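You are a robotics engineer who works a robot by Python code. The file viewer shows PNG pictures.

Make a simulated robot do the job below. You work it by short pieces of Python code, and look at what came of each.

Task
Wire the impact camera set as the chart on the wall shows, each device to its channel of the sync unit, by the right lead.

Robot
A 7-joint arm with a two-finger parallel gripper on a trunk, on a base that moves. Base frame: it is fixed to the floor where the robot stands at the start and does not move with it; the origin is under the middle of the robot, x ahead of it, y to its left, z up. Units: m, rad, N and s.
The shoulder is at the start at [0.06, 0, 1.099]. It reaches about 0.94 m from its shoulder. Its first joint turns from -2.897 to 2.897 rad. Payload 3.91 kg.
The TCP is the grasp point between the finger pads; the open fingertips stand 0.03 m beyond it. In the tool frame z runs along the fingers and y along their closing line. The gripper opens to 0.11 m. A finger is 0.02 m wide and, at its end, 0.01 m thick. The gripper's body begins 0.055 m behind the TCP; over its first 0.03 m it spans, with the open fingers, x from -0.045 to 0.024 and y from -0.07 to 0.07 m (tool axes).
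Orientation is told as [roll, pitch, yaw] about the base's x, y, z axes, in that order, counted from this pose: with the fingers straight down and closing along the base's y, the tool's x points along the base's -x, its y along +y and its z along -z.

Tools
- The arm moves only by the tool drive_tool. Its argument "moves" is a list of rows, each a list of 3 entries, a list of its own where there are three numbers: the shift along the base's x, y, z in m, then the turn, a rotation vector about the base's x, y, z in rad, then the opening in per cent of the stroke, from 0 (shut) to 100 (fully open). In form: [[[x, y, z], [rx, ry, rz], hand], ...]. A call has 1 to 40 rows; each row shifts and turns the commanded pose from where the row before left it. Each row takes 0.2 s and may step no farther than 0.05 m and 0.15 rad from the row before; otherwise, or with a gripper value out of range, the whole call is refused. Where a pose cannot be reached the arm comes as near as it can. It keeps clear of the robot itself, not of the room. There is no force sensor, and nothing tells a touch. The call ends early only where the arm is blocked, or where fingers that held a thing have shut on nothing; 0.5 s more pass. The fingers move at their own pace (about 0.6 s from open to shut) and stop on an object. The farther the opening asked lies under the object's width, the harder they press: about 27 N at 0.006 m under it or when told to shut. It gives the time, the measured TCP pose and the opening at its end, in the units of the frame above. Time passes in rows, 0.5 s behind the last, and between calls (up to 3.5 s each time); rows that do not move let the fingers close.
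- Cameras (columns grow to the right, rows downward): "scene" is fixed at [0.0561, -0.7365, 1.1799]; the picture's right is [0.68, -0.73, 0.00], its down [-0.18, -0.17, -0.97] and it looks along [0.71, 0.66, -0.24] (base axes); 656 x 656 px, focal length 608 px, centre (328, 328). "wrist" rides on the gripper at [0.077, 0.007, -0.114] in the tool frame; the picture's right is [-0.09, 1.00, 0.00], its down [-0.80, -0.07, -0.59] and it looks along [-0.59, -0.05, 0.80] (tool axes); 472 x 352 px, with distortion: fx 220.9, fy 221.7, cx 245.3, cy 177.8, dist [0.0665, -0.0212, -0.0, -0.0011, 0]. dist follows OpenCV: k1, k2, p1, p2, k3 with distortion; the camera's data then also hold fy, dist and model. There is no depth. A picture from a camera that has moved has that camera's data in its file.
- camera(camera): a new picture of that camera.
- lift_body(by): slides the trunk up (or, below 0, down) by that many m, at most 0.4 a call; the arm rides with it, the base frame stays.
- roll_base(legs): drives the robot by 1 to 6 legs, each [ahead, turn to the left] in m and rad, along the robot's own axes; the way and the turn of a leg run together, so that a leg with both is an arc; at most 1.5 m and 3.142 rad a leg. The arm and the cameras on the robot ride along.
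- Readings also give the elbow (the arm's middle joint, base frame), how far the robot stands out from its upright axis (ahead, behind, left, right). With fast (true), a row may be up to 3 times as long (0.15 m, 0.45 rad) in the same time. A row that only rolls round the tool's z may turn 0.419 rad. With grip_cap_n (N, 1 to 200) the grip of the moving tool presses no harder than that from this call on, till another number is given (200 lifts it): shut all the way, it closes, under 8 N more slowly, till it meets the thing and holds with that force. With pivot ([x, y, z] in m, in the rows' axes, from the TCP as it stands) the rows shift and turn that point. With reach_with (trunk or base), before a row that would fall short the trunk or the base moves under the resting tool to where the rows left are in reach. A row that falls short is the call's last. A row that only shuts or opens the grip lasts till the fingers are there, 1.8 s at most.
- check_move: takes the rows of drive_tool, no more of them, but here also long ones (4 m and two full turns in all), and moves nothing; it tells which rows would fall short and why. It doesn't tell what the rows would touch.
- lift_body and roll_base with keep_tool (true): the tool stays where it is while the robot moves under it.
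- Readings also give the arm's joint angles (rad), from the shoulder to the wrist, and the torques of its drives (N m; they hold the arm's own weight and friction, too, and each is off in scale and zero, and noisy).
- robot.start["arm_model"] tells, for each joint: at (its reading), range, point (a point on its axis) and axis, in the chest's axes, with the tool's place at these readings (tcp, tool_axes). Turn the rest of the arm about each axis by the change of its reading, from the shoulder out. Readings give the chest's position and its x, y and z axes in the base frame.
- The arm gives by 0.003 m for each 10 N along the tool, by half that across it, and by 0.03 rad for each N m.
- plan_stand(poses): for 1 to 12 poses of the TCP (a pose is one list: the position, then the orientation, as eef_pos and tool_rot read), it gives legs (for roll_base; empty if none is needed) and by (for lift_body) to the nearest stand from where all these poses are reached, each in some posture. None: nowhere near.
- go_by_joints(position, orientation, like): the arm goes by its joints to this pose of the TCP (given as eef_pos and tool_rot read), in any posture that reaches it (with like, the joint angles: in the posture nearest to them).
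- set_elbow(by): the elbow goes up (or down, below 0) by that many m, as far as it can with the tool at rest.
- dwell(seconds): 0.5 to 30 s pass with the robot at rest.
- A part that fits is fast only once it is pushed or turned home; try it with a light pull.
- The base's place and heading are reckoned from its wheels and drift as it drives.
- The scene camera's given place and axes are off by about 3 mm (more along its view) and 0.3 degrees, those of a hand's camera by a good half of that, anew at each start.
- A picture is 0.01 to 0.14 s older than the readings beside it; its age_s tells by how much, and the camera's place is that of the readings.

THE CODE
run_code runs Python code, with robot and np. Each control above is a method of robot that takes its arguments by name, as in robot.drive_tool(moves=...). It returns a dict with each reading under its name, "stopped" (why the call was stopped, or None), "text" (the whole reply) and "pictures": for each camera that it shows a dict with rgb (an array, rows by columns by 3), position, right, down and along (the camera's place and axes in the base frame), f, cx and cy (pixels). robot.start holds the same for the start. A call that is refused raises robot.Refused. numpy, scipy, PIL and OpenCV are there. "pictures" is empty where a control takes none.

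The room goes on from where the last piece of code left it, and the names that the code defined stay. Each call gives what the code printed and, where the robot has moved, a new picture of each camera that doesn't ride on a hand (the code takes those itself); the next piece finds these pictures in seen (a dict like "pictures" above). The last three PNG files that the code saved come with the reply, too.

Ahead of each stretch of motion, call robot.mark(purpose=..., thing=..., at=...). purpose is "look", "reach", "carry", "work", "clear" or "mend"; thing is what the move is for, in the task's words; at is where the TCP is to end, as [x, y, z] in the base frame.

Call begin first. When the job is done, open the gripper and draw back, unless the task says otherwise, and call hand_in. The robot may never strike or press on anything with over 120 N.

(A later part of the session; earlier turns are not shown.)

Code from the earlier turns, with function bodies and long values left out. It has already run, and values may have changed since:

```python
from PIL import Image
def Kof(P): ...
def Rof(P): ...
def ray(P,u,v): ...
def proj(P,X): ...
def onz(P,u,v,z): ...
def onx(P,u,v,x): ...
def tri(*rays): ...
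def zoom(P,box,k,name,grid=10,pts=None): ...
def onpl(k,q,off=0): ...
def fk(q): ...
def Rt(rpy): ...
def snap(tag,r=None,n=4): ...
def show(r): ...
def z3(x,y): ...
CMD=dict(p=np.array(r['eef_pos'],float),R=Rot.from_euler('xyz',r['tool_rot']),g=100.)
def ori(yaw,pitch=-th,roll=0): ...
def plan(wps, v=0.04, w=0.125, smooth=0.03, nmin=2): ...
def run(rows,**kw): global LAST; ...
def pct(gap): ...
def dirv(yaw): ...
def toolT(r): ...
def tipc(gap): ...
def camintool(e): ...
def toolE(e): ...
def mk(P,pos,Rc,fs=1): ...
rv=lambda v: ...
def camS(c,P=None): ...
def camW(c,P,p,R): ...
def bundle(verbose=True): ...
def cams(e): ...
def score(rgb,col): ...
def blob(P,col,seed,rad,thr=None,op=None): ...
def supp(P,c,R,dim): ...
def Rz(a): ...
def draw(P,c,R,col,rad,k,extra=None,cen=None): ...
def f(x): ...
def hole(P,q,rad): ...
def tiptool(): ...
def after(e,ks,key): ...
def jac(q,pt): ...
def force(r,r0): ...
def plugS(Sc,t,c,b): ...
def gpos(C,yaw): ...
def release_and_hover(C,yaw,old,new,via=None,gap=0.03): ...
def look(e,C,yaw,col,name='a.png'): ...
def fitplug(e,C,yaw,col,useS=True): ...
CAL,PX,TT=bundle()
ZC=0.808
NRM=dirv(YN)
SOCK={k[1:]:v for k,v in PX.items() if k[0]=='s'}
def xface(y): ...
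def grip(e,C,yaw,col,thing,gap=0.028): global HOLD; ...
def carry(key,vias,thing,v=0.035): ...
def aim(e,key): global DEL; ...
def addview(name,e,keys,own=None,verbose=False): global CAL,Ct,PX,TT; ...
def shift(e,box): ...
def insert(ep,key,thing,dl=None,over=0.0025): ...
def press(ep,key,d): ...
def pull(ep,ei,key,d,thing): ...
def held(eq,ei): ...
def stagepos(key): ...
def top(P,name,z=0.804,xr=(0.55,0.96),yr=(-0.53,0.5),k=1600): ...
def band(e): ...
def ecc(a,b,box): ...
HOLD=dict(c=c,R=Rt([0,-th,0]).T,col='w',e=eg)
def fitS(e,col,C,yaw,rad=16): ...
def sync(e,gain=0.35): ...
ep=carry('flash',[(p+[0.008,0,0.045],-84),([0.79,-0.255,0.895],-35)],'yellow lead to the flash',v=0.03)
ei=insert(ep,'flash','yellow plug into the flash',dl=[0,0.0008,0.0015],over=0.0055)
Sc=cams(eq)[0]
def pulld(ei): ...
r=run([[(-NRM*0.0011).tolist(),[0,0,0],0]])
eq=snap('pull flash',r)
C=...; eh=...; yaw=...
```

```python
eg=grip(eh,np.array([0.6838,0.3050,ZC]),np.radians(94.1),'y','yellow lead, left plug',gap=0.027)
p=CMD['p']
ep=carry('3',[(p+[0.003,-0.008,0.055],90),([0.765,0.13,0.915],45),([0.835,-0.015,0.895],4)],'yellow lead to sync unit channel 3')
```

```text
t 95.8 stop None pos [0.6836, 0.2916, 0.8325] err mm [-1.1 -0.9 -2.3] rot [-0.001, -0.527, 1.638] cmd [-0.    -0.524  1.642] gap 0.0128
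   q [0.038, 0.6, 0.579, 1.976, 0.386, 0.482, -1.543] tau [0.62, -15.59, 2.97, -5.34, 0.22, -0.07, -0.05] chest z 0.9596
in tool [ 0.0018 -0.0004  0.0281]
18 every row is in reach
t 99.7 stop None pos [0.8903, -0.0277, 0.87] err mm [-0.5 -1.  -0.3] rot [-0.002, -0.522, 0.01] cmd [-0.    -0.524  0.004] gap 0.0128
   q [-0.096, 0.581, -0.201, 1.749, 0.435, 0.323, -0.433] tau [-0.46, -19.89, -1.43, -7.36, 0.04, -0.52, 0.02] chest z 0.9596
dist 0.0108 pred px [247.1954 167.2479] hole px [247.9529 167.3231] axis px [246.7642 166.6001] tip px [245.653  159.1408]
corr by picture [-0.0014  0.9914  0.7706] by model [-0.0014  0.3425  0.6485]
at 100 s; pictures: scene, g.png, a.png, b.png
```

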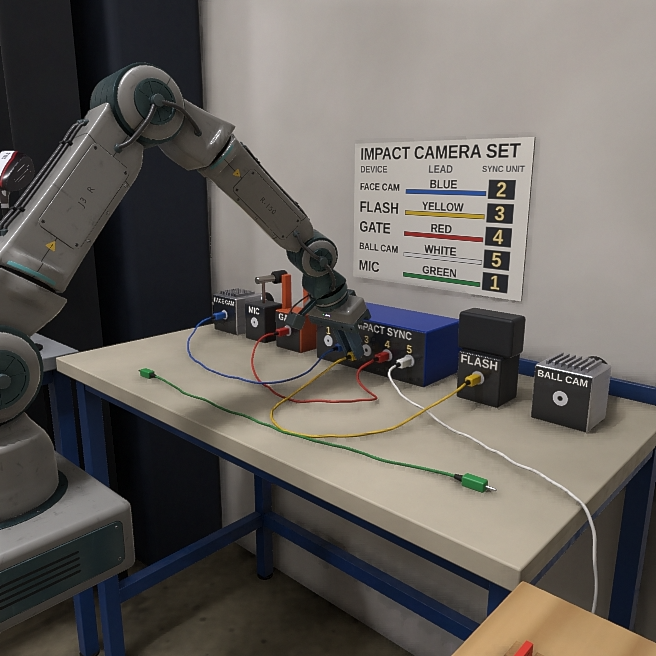

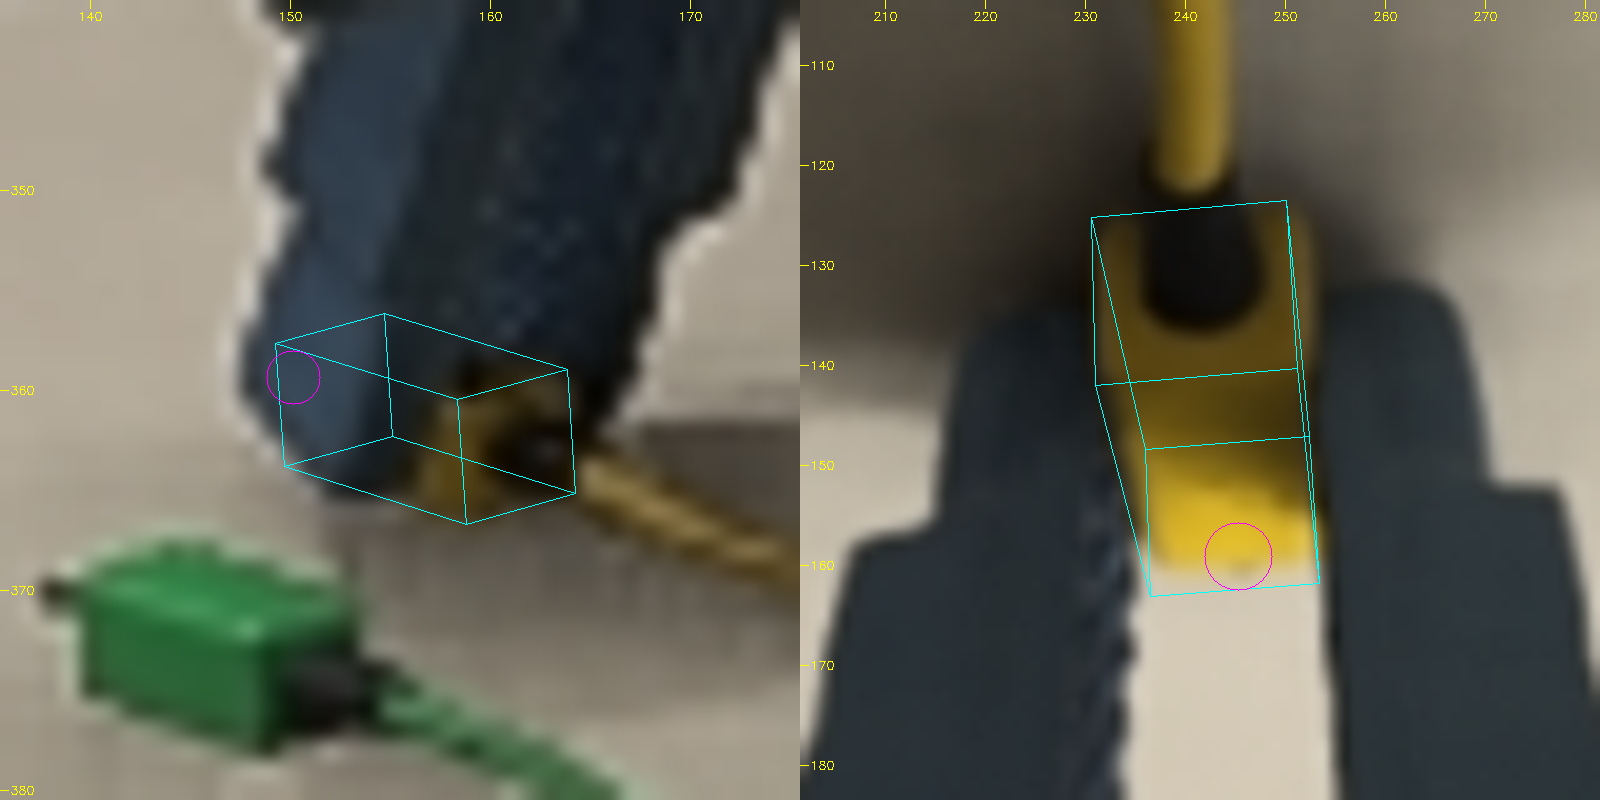

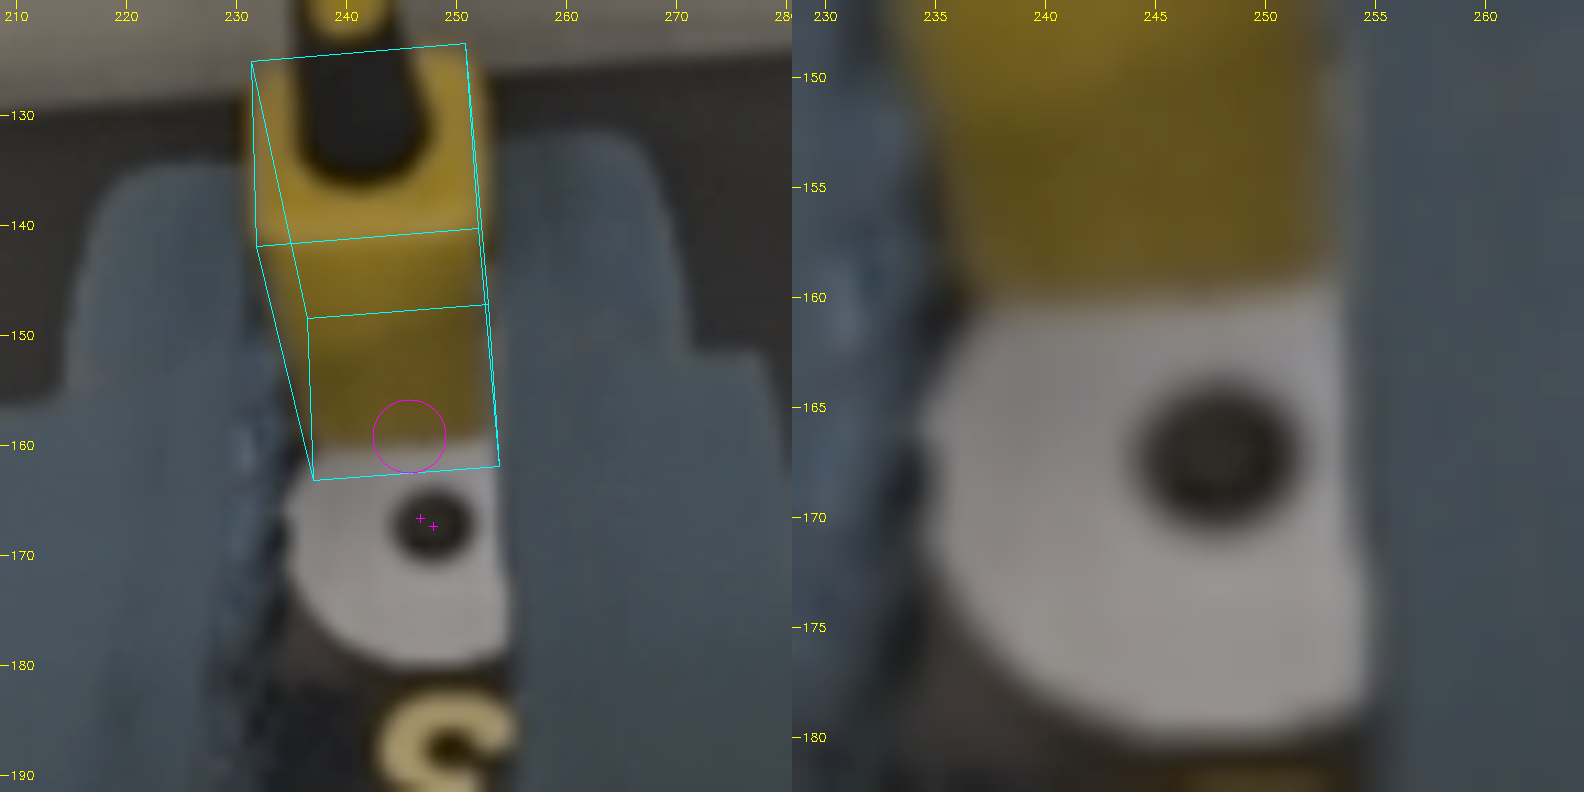

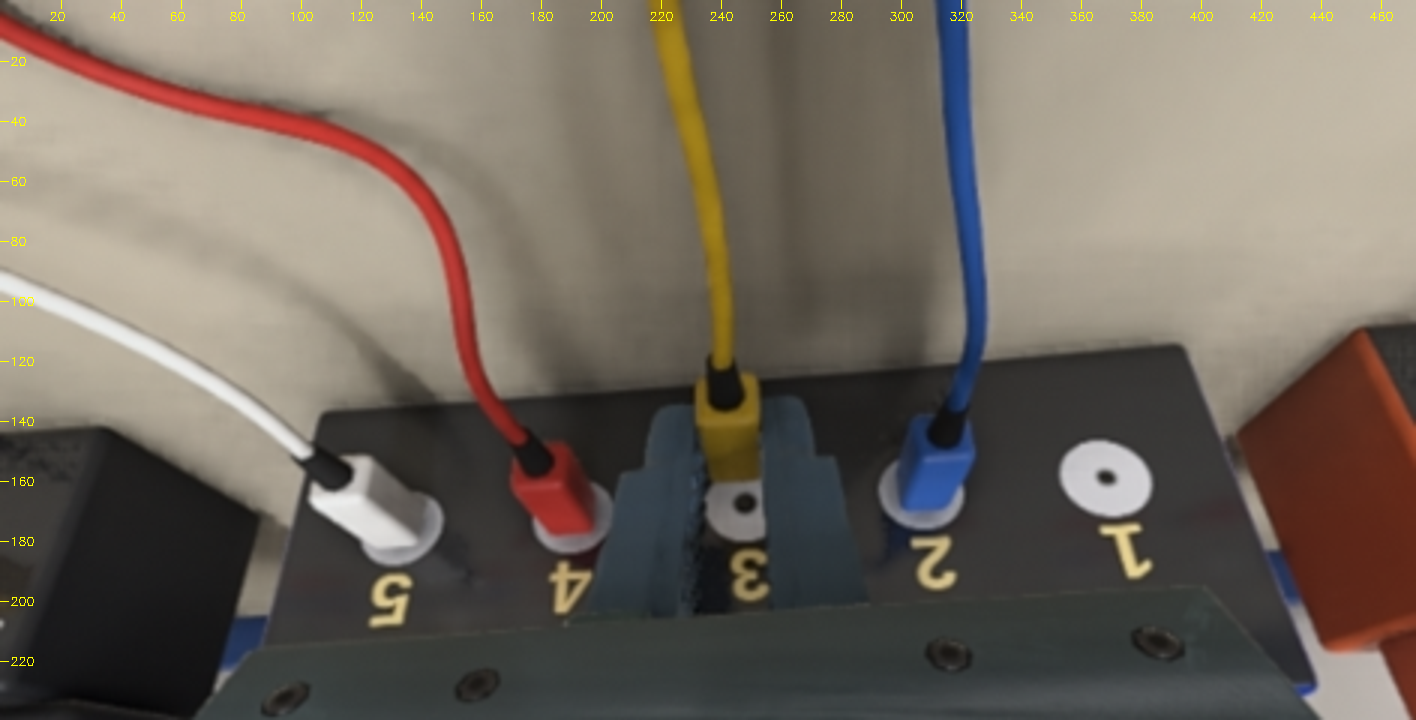

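```python
def depth(e,key):
    p,R=toolE(e); return ((SOCK[key]-(p+R@(HOLD['c']+HOLD['R'][:,0]*.015)))@NRM)
ei=insert(ep,'3','yellow plug into sync unit channel 3',dl=[0,0.001,0.0014],over=0.0055)
print(band(ei))
if depth(ei,'3')<0.0023 and ei['F'][0]>8:
    eq=pull(ep,ei,'3',pulld(ei),'yellow plug in channel 3'); print(held(eq,ei),band(eq))
    Sc=cams(eq)[0]; top(Sc,'b.png')
    C,yaw=fitS(eq,'g',PX['gL'],np.radians(95),12); Image.fromarray(draw(Sc,PX['gL'],Rz(np.radians(95)),'g',30,14)).save('c.png')
```

```text
t 101.9 stop None pos [0.9107, -0.0256, 0.8724] err mm [-5.9  0.   0.7] rot [-0.002, -0.511, 0.001] cmd [-0.    -0.524  0.004] gap 0.0128
   q [-0.119, 0.632, -0.234, 1.649, 0.419, 0.391, -0.389] tau [-0.12, -20.82, -1.61, -13.65, 0.35, -3.53, 0.01] chest z 0.9597
F [16.  -1.  -0.7]
tool [ 0.9103 -0.0264  0.8727] plug face to socket mm [ 0.3 -0.2 -2. ]
(np.float64(160.2), np.float64(166.52), np.float64(6.32))
t 102.8 stop None pos [0.9091, -0.0271, 0.8708] err mm [ 2.4 -1.5 -0.9] rot [-0.005, -0.531, 0.002] cmd [-0.    -0.524  0.004] gap 0.0127
   q [-0.11, 0.618, -0.218, 1.679, 0.426, 0.351, -0.401] tau [-0.26, -20.21, -1.67, -5.27, -0.07, 0.56, 0.01] chest z 0.9612
F [-6.7  0.   1.6] moved mm [-0.9 -0.6 -1.2]
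tool [ 0.9094 -0.027   0.8715] plug face to socket mm [ 0.7  0.5 -1.4]
True (np.float64(160.32), np.float64(166.58), np.float64(6.26))
scene fit [0.6316 0.2575] 89.8 0.5367751086031202
at 103 s; pictures: scene, a.png, b.png, c.png
```

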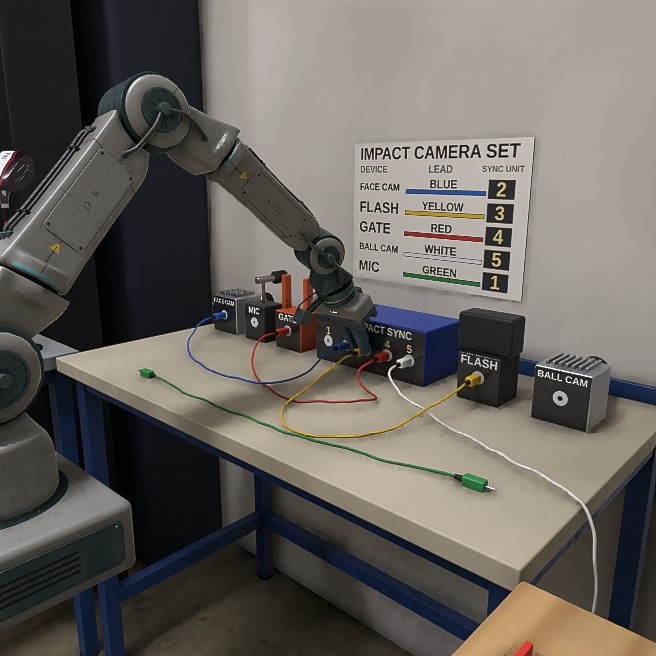

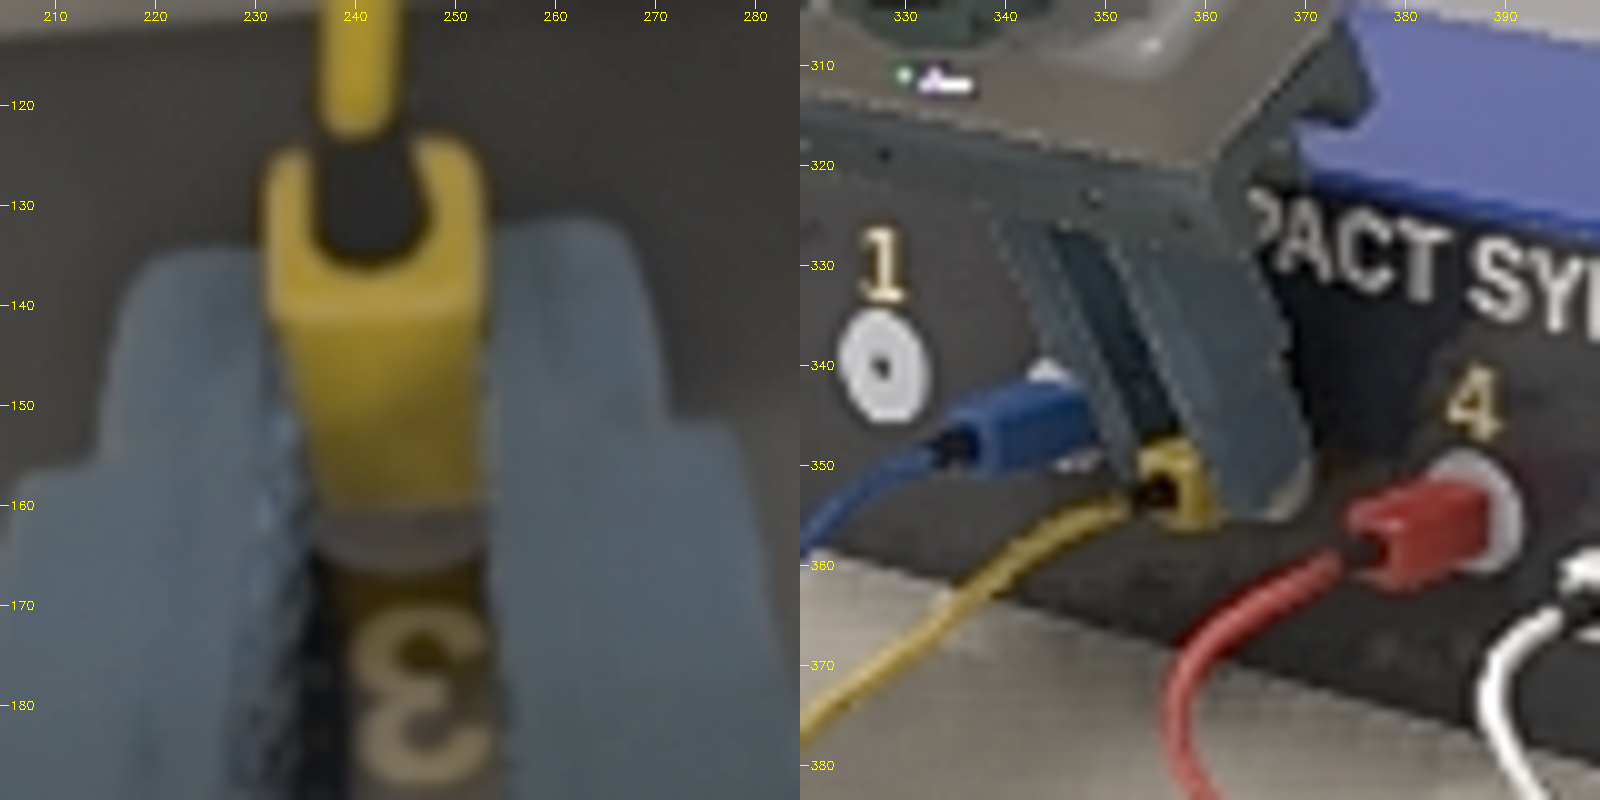

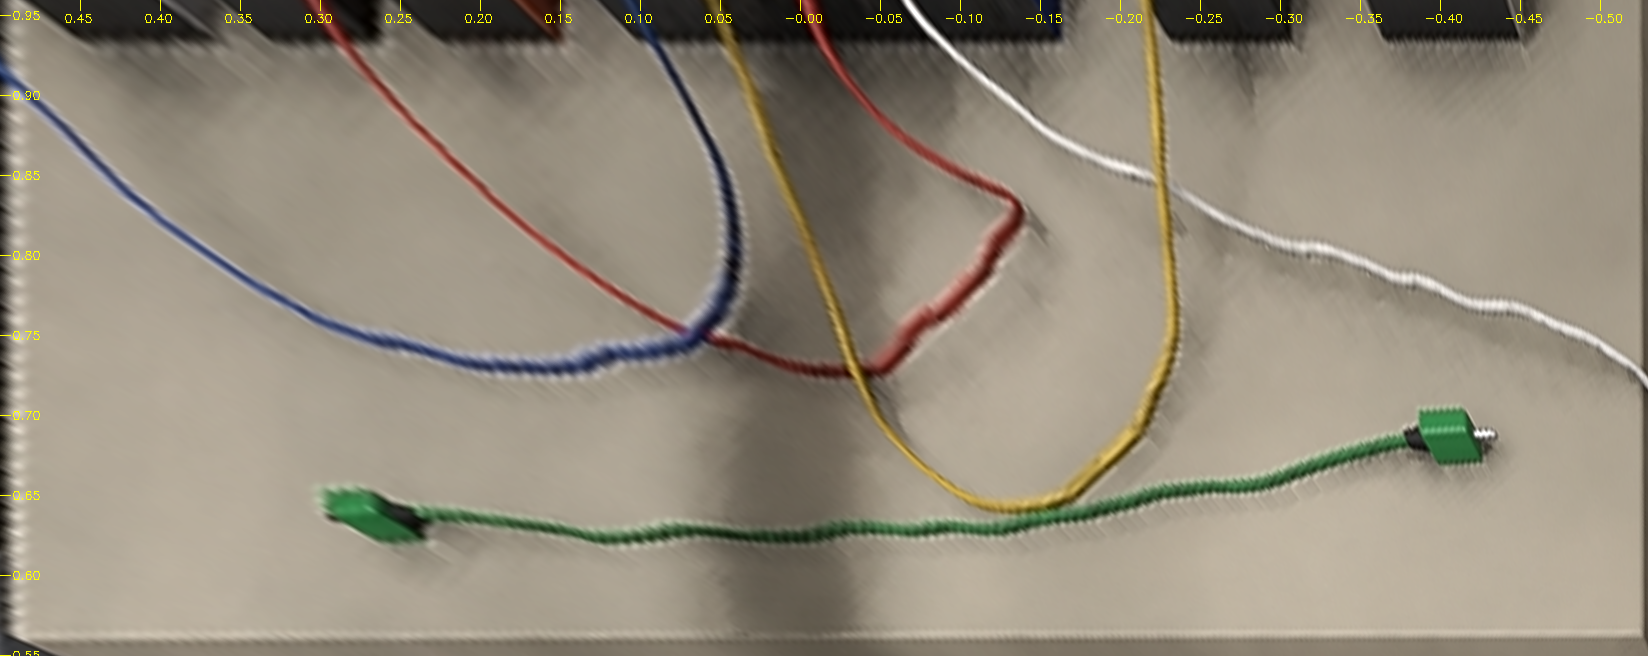

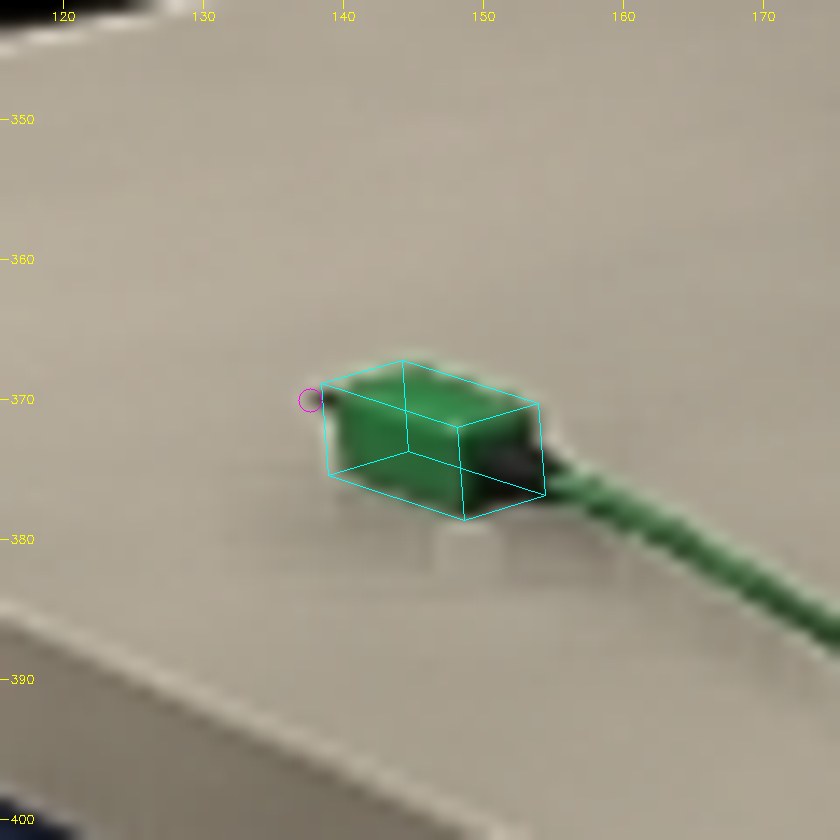

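```python
C,yaw=PX['gL'].copy(),np.radians(94); C[2]=ZC
eh=release_and_hover(C,yaw,'yellow plug in channel 3','green lead, left plug',gap=0.026)
C2,yaw2=fitplug(eh,C,yaw,'g'); zoom(eh['W'],(0,0,472,240),3,'b.png',20)
```

```text
t 103.6 stop None pos [0.9074, -0.027, 0.8715] err mm [-0.8 -1.4 -0.2] rot [0.003, -0.524, -0.002] cmd [-0.    -0.524  0.004] gap 0.0259
   q [-0.105, 0.618, -0.215, 1.677, 0.428, 0.358, -0.403] tau [0.28, -19.42, -1.51, -7.42, 0.01, -0.37, -0.01] chest z 0.9586
17 every row is in reach
t 107.4 stop None pos [0.6351, 0.2301, 0.8742] err mm [ 1.8 -2.4 -0.6] rot [-0.006, -0.528, 1.645] cmd [ 0.    -0.524  1.641] gap 0.0259
   q [0.183, 0.367, 0.595, 2.185, 0.583, 0.562, -1.768] tau [-0.11, -11.99, 1.46, -5.74, 0.17, 0.15, -0.01] chest z 0.9589
fit [0.6322 0.2571 0.808 ] 93.5 bias -0.40735387845338056 rms 0.23014531296934937 vs scene [0.0007 0.0002 0.    ]
tri (array([0.6322, 0.2578, 0.8076]), [np.float64(0.00010711650982006371), np.float64(0.00010711650981993624)])
at 107 s; pictures: scene, a.png, b.png
```

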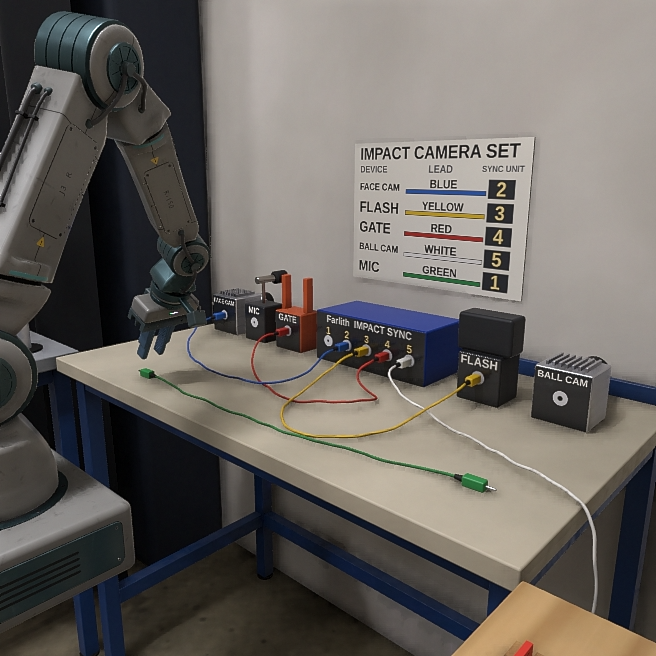

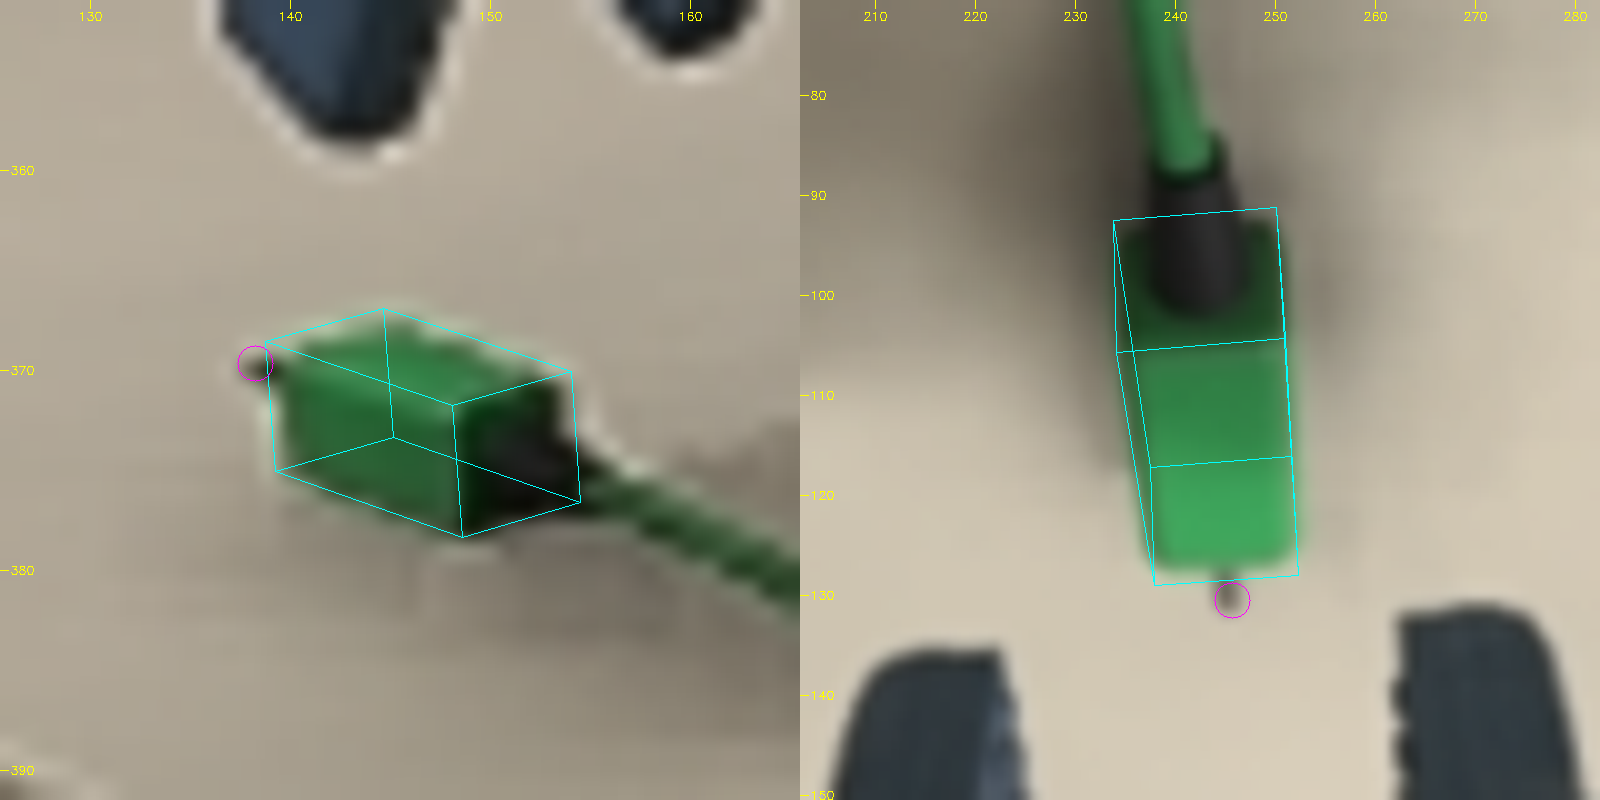

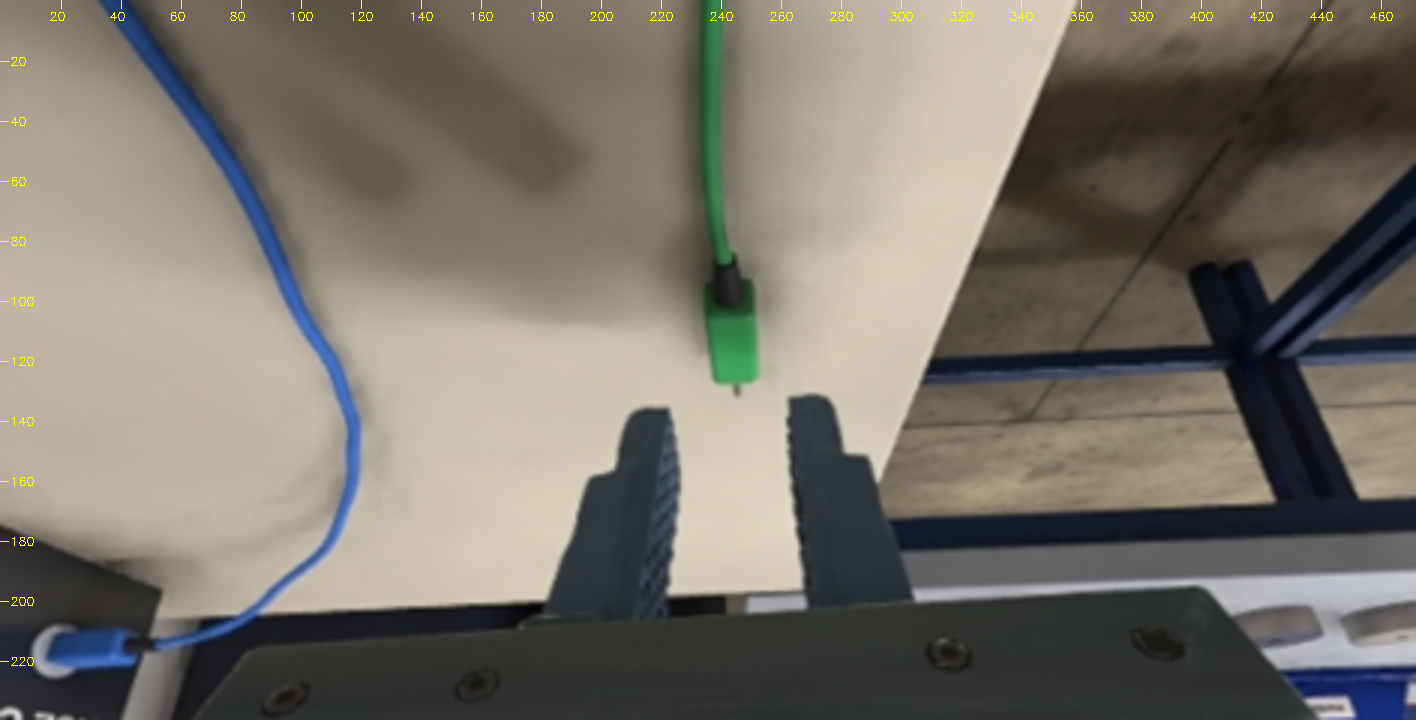

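```python
ZG=0.8352
eg=grip(eh,np.array([0.6322,0.2572,ZC]),np.radians(93.3),'g','green lead, left plug',gap=0.026)
p=CMD['p']
ep=carry('mic',[(p+[0.008,0,0.045],88),([0.76,0.28,0.895],38)],'green lead to the mic',v=0.03)
```

```text
t 109.3 stop None pos [0.6333, 0.2435, 0.8343] err mm [ 0.4 -1.2 -0.9] rot [-0.003, -0.525, 1.627] cmd [ 0.    -0.524  1.628] gap 0.013
   q [0.148, 0.473, 0.6, 2.199, 0.592, 0.431, -1.778] tau [0.1, -13.65, 1.87, -4.78, 0.14, 0.16, 0.01] chest z 0.9589
in tool [0.0029 0.0008 0.0296]
17 every row is in reach
t 113.2 stop None pos [0.8843, 0.303, 0.873] err mm [-1.6 -0.2  0.8] rot [-0.003, -0.531, 0.007] cmd [-0.    -0.524  0.004] gap 0.013
   q [-0.922, 0.829, -0.635, 1.428, 0.353, 0.539, 0.297] tau [0.49, -21.75, -4.47, -7.16, -0.07, -0.51, 0.05] chest z 0.9589
dist 0.011 pred px [246.9841 165.5315] hole px [247.0351 165.2257] axis px [247.0337 166.8132] tip px [246.0265 160.1567]
corr by picture [-0.0001  0.0759 -1.5547] by model [-0.0001  0.0162 -1.258 ]
at 113 s; pictures: scene, g.png, a.png, b.png
```

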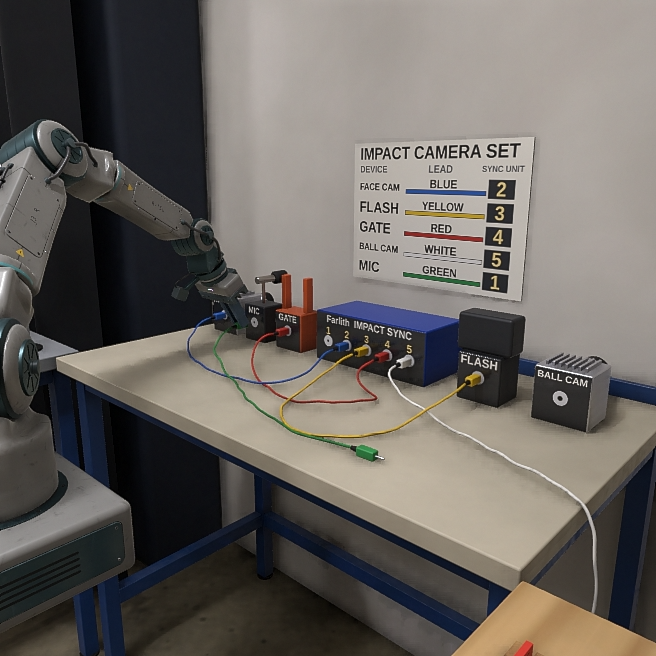

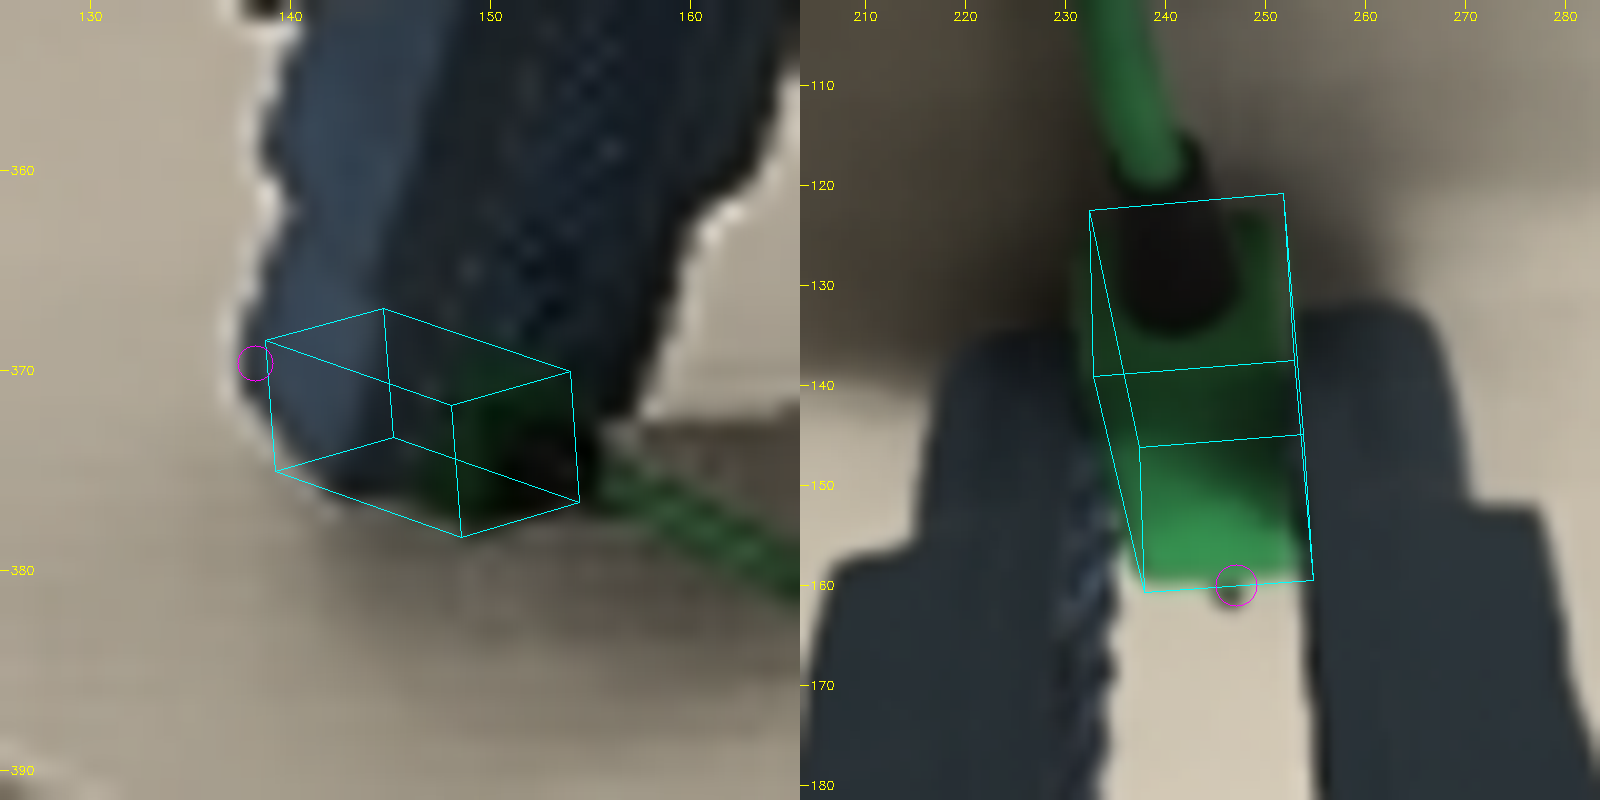

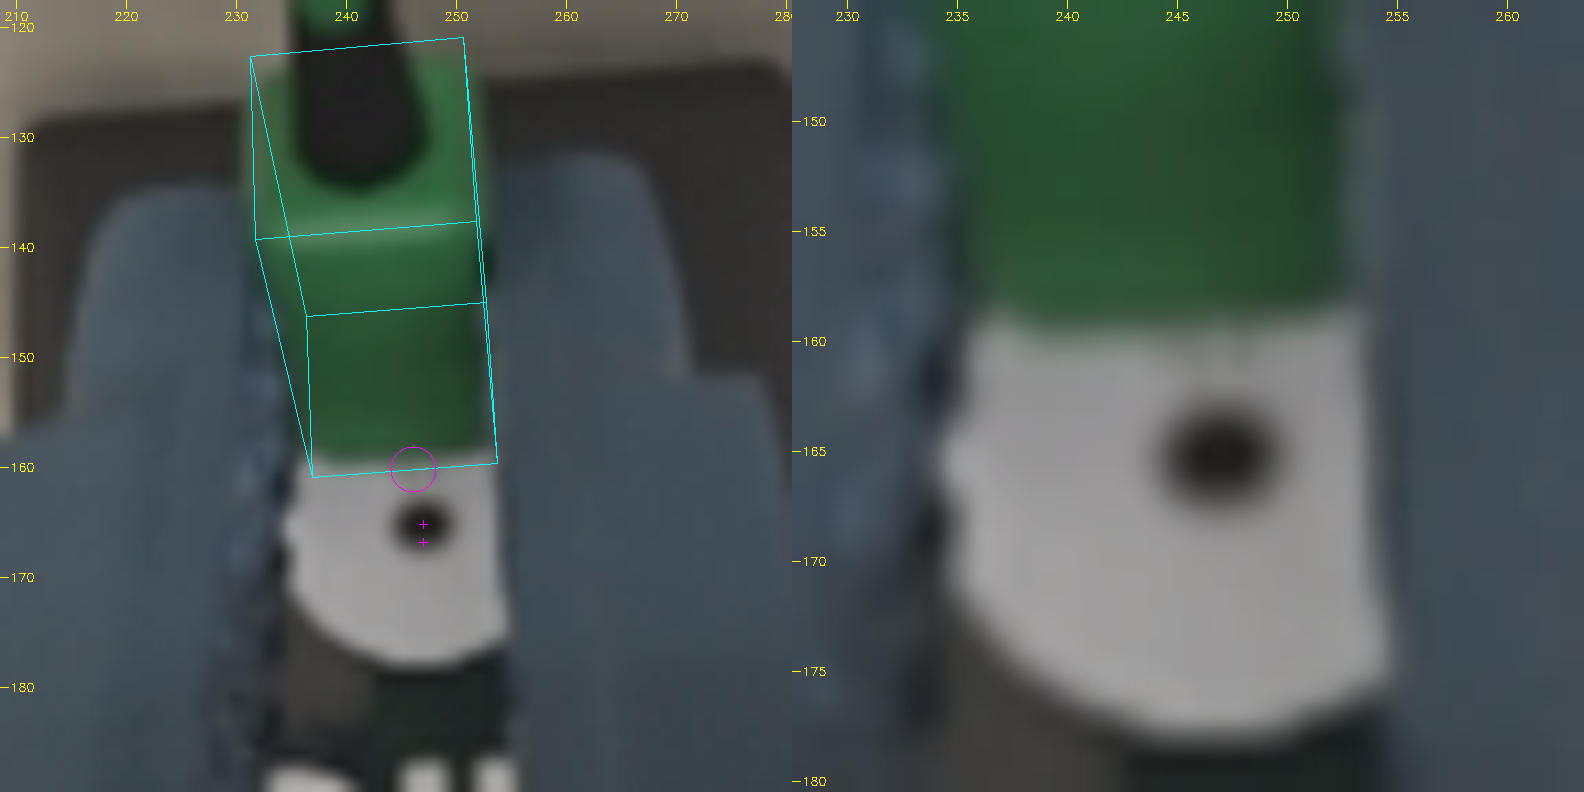

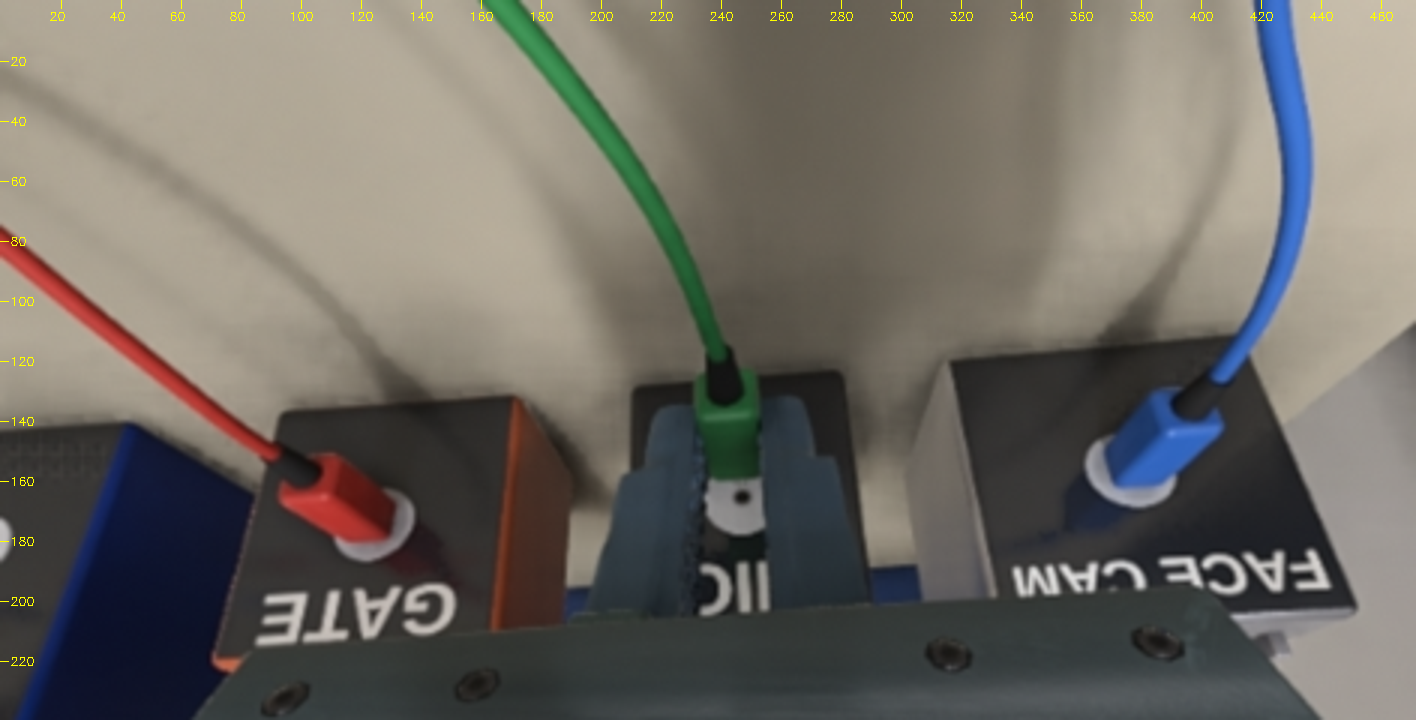

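```python
ei=insert(ep,'mic','green plug into the mic',dl=[0,0,-0.0015],over=0.0055)
print(band(ei))
if depth(ei,'mic')<0.0023 and ei['F'][0]>8:
    eq=pull(ep,ei,'mic',pulld(ei),'green plug in the mic'); print(held(eq,ei),band(eq))
    Sc=cams(eq)[0]; top(Sc,'b.png')
    zoom(Sc,(320,420,400,475),14,'c.png')
```

```text
t 115.4 stop None pos [0.909, 0.3034, 0.8727] err mm [-7.4  0.1  2. ] rot [-0.003, -0.51, 0.005] cmd [-0.    -0.524  0.004] gap 0.0129
   q [-0.867, 0.894, -0.635, 1.297, 0.389, 0.627, 0.274] tau [3.81, -21.91, -7.36, -10.84, -0.45, -3.76, -0.02] chest z 0.9587
F [16.5  2.  -1.7]
tool [0.9095 0.3034 0.8731] plug face to socket mm [ 0.8 -0.1 -0.6]
(np.float64(159.76), np.float64(166.42), np.float64(6.66))
t 116.6 stop None pos [0.9092, 0.3035, 0.8726] err mm [2.9 0.3 1.9] rot [0.0, -0.531, 0.005] cmd [-0.    -0.524  0.004] gap 0.0129
   q [-0.88, 0.88, -0.637, 1.33, 0.387, 0.585, 0.272] tau [0.56, -22.07, -4.95, -4.81, -0.32, 0.5, 0.01] chest z 0.9586
F [-4.8 -3.   0.5] moved mm [-0.4  0.2 -1.4]
tool [0.9091 0.3037 0.8718] plug face to socket mm [ 0.7 -0.5  0.2]
True (np.float64(159.64), np.float64(166.6), np.float64(6.96))
at 117 s; pictures: scene, a.png, b.png, c.png
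```

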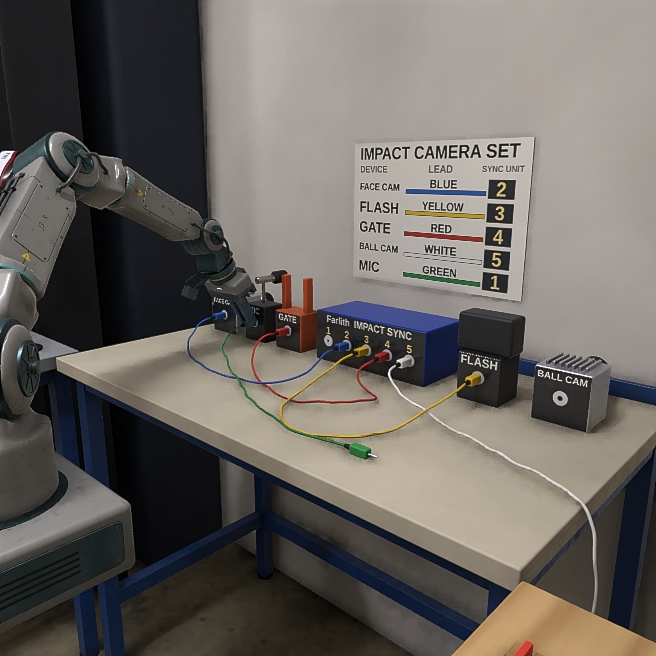

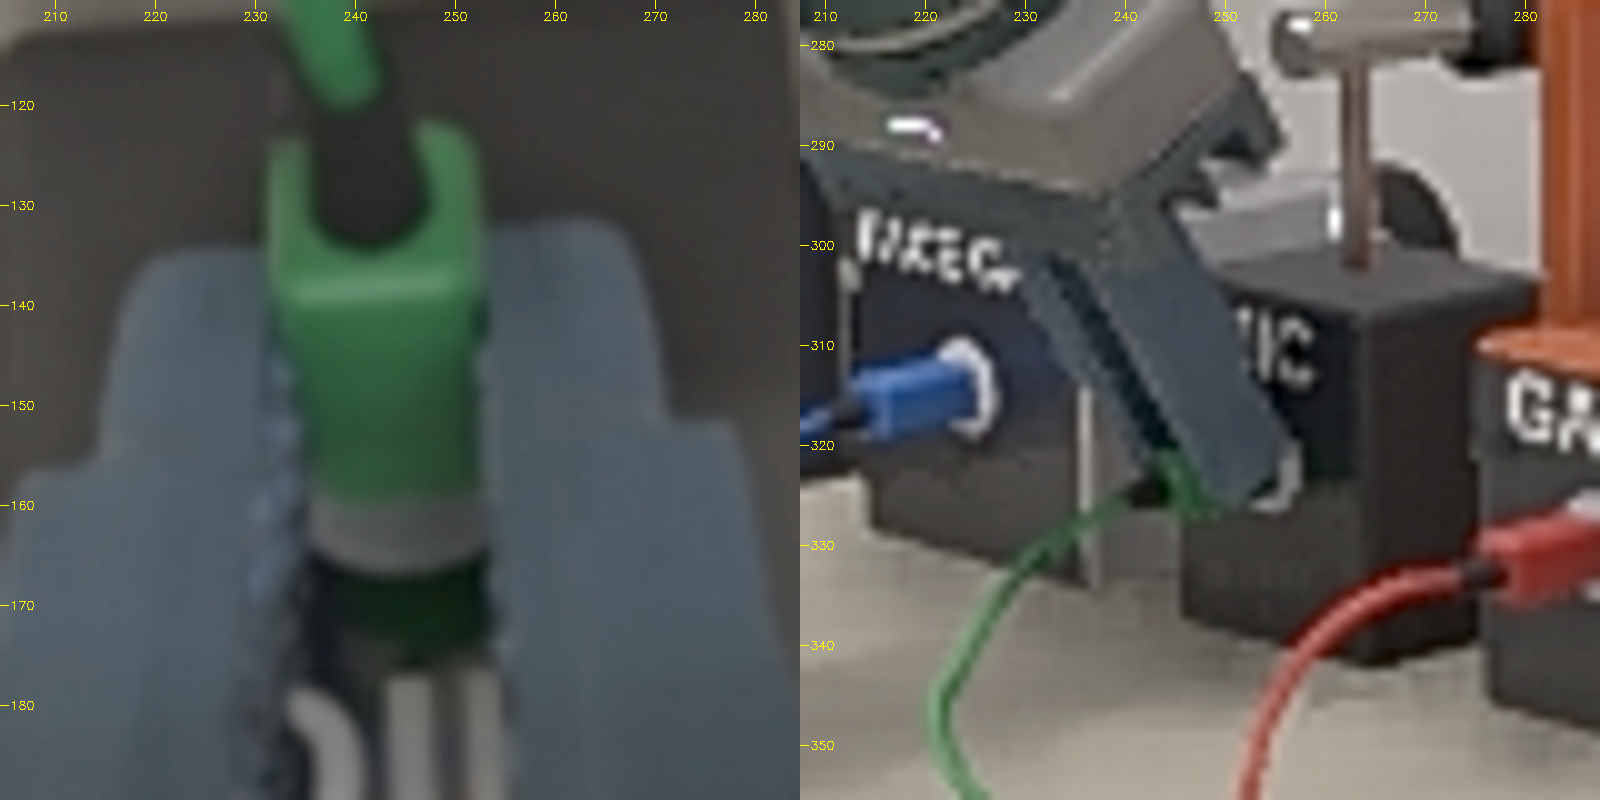

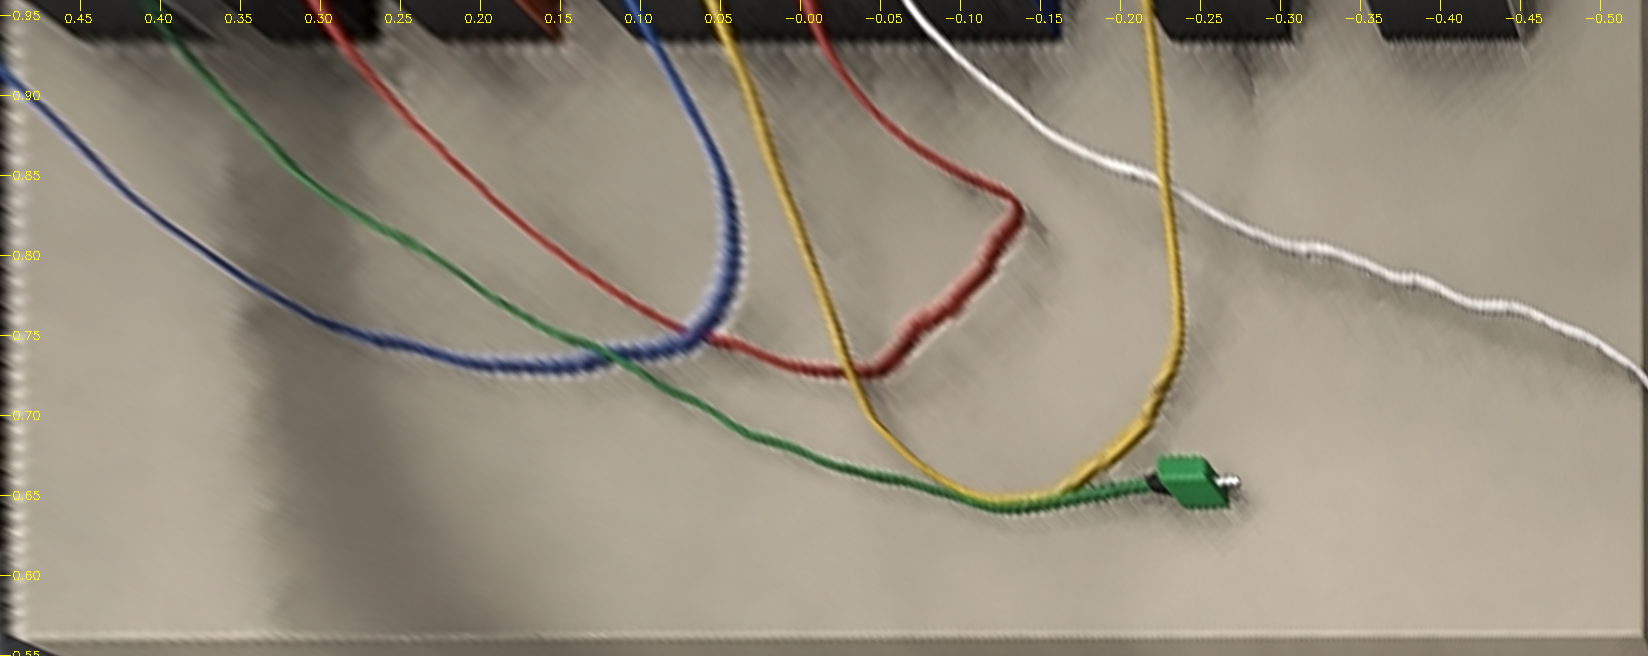

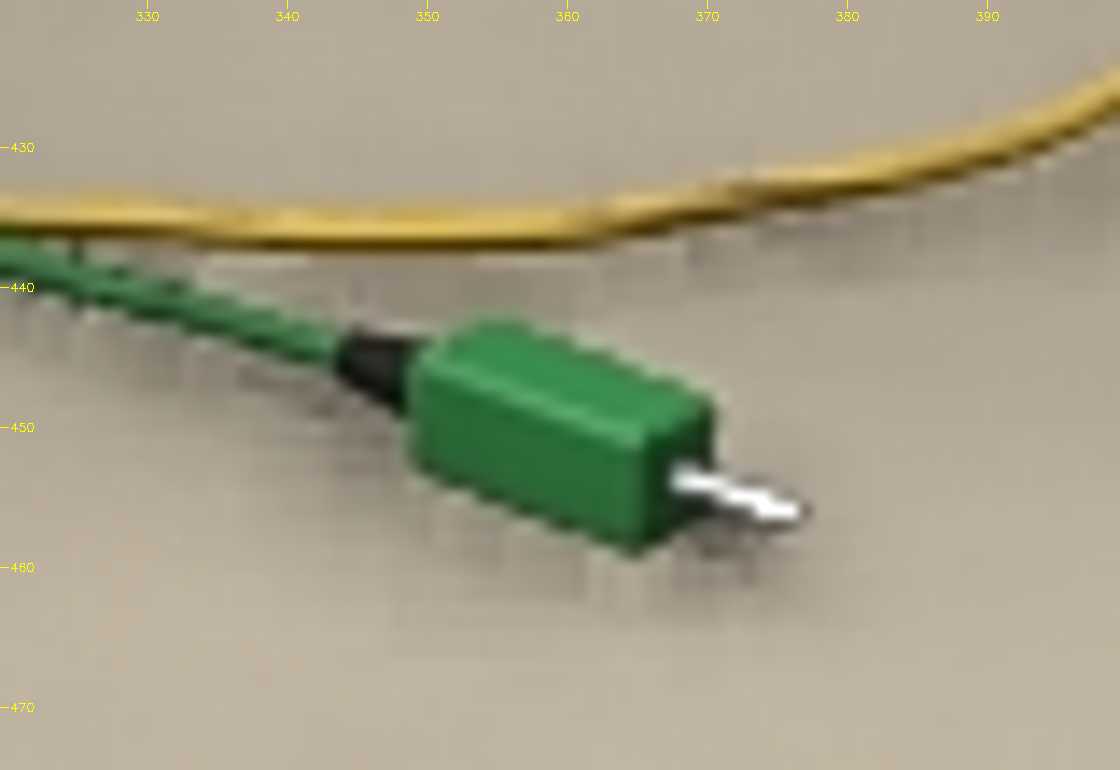

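```python
C,yaw=plugS(Sc,(377.5,456.2),(359.6,450.6),(343.5,445.3))
eh=release_and_hover(C,yaw,'green plug in the mic','green lead, right plug',gap=0.027)
C2,yaw2=fitplug(eh,C,yaw,'g'); zoom(eh['W'],(0,0,472,240),3,'b.png',20)
```

```text
plug [ 0.6517 -0.2513  0.808 ] -83.9
t 117.1 stop None pos [0.9079, 0.3029, 0.8705] err mm [ 0.1 -0.3 -0.2] rot [-0.005, -0.527, 0.012] cmd [-0.    -0.524  0.004] gap 0.0271
   q [-0.878, 0.883, -0.637, 1.325, 0.386, 0.593, 0.271] tau [0.15, -22.23, -4.98, -7.34, -0.22, -0.43, 0.02] chest z 0.9586
18 every row is in reach
t 121.2 stop None pos [0.6487, -0.2299, 0.8743] err mm [-0.4 -3.  -0.9] rot [-0.001, -0.525, -1.464] cmd [ 0.    -0.524 -1.465] gap 0.0271
   q [-0.646, 0.66, -1.225, 2.192, 0.403, 0.429, 0.71] tau [-0.02, -12.71, -5.86, -4.95, -0.28, -0.49, 0.05] chest z 0.9596
fit [ 0.6521 -0.2494  0.808 ] -88.6 bias -0.544590231540906 rms 0.25841690950849544 vs scene [0.0005 0.0019 0.    ]
tri (array([ 0.6524, -0.2505,  0.8073]), [np.float64(0.000251702038409503), np.float64(0.0002517020384096679)])
at 121 s; pictures: scene, a.png, b.png
```

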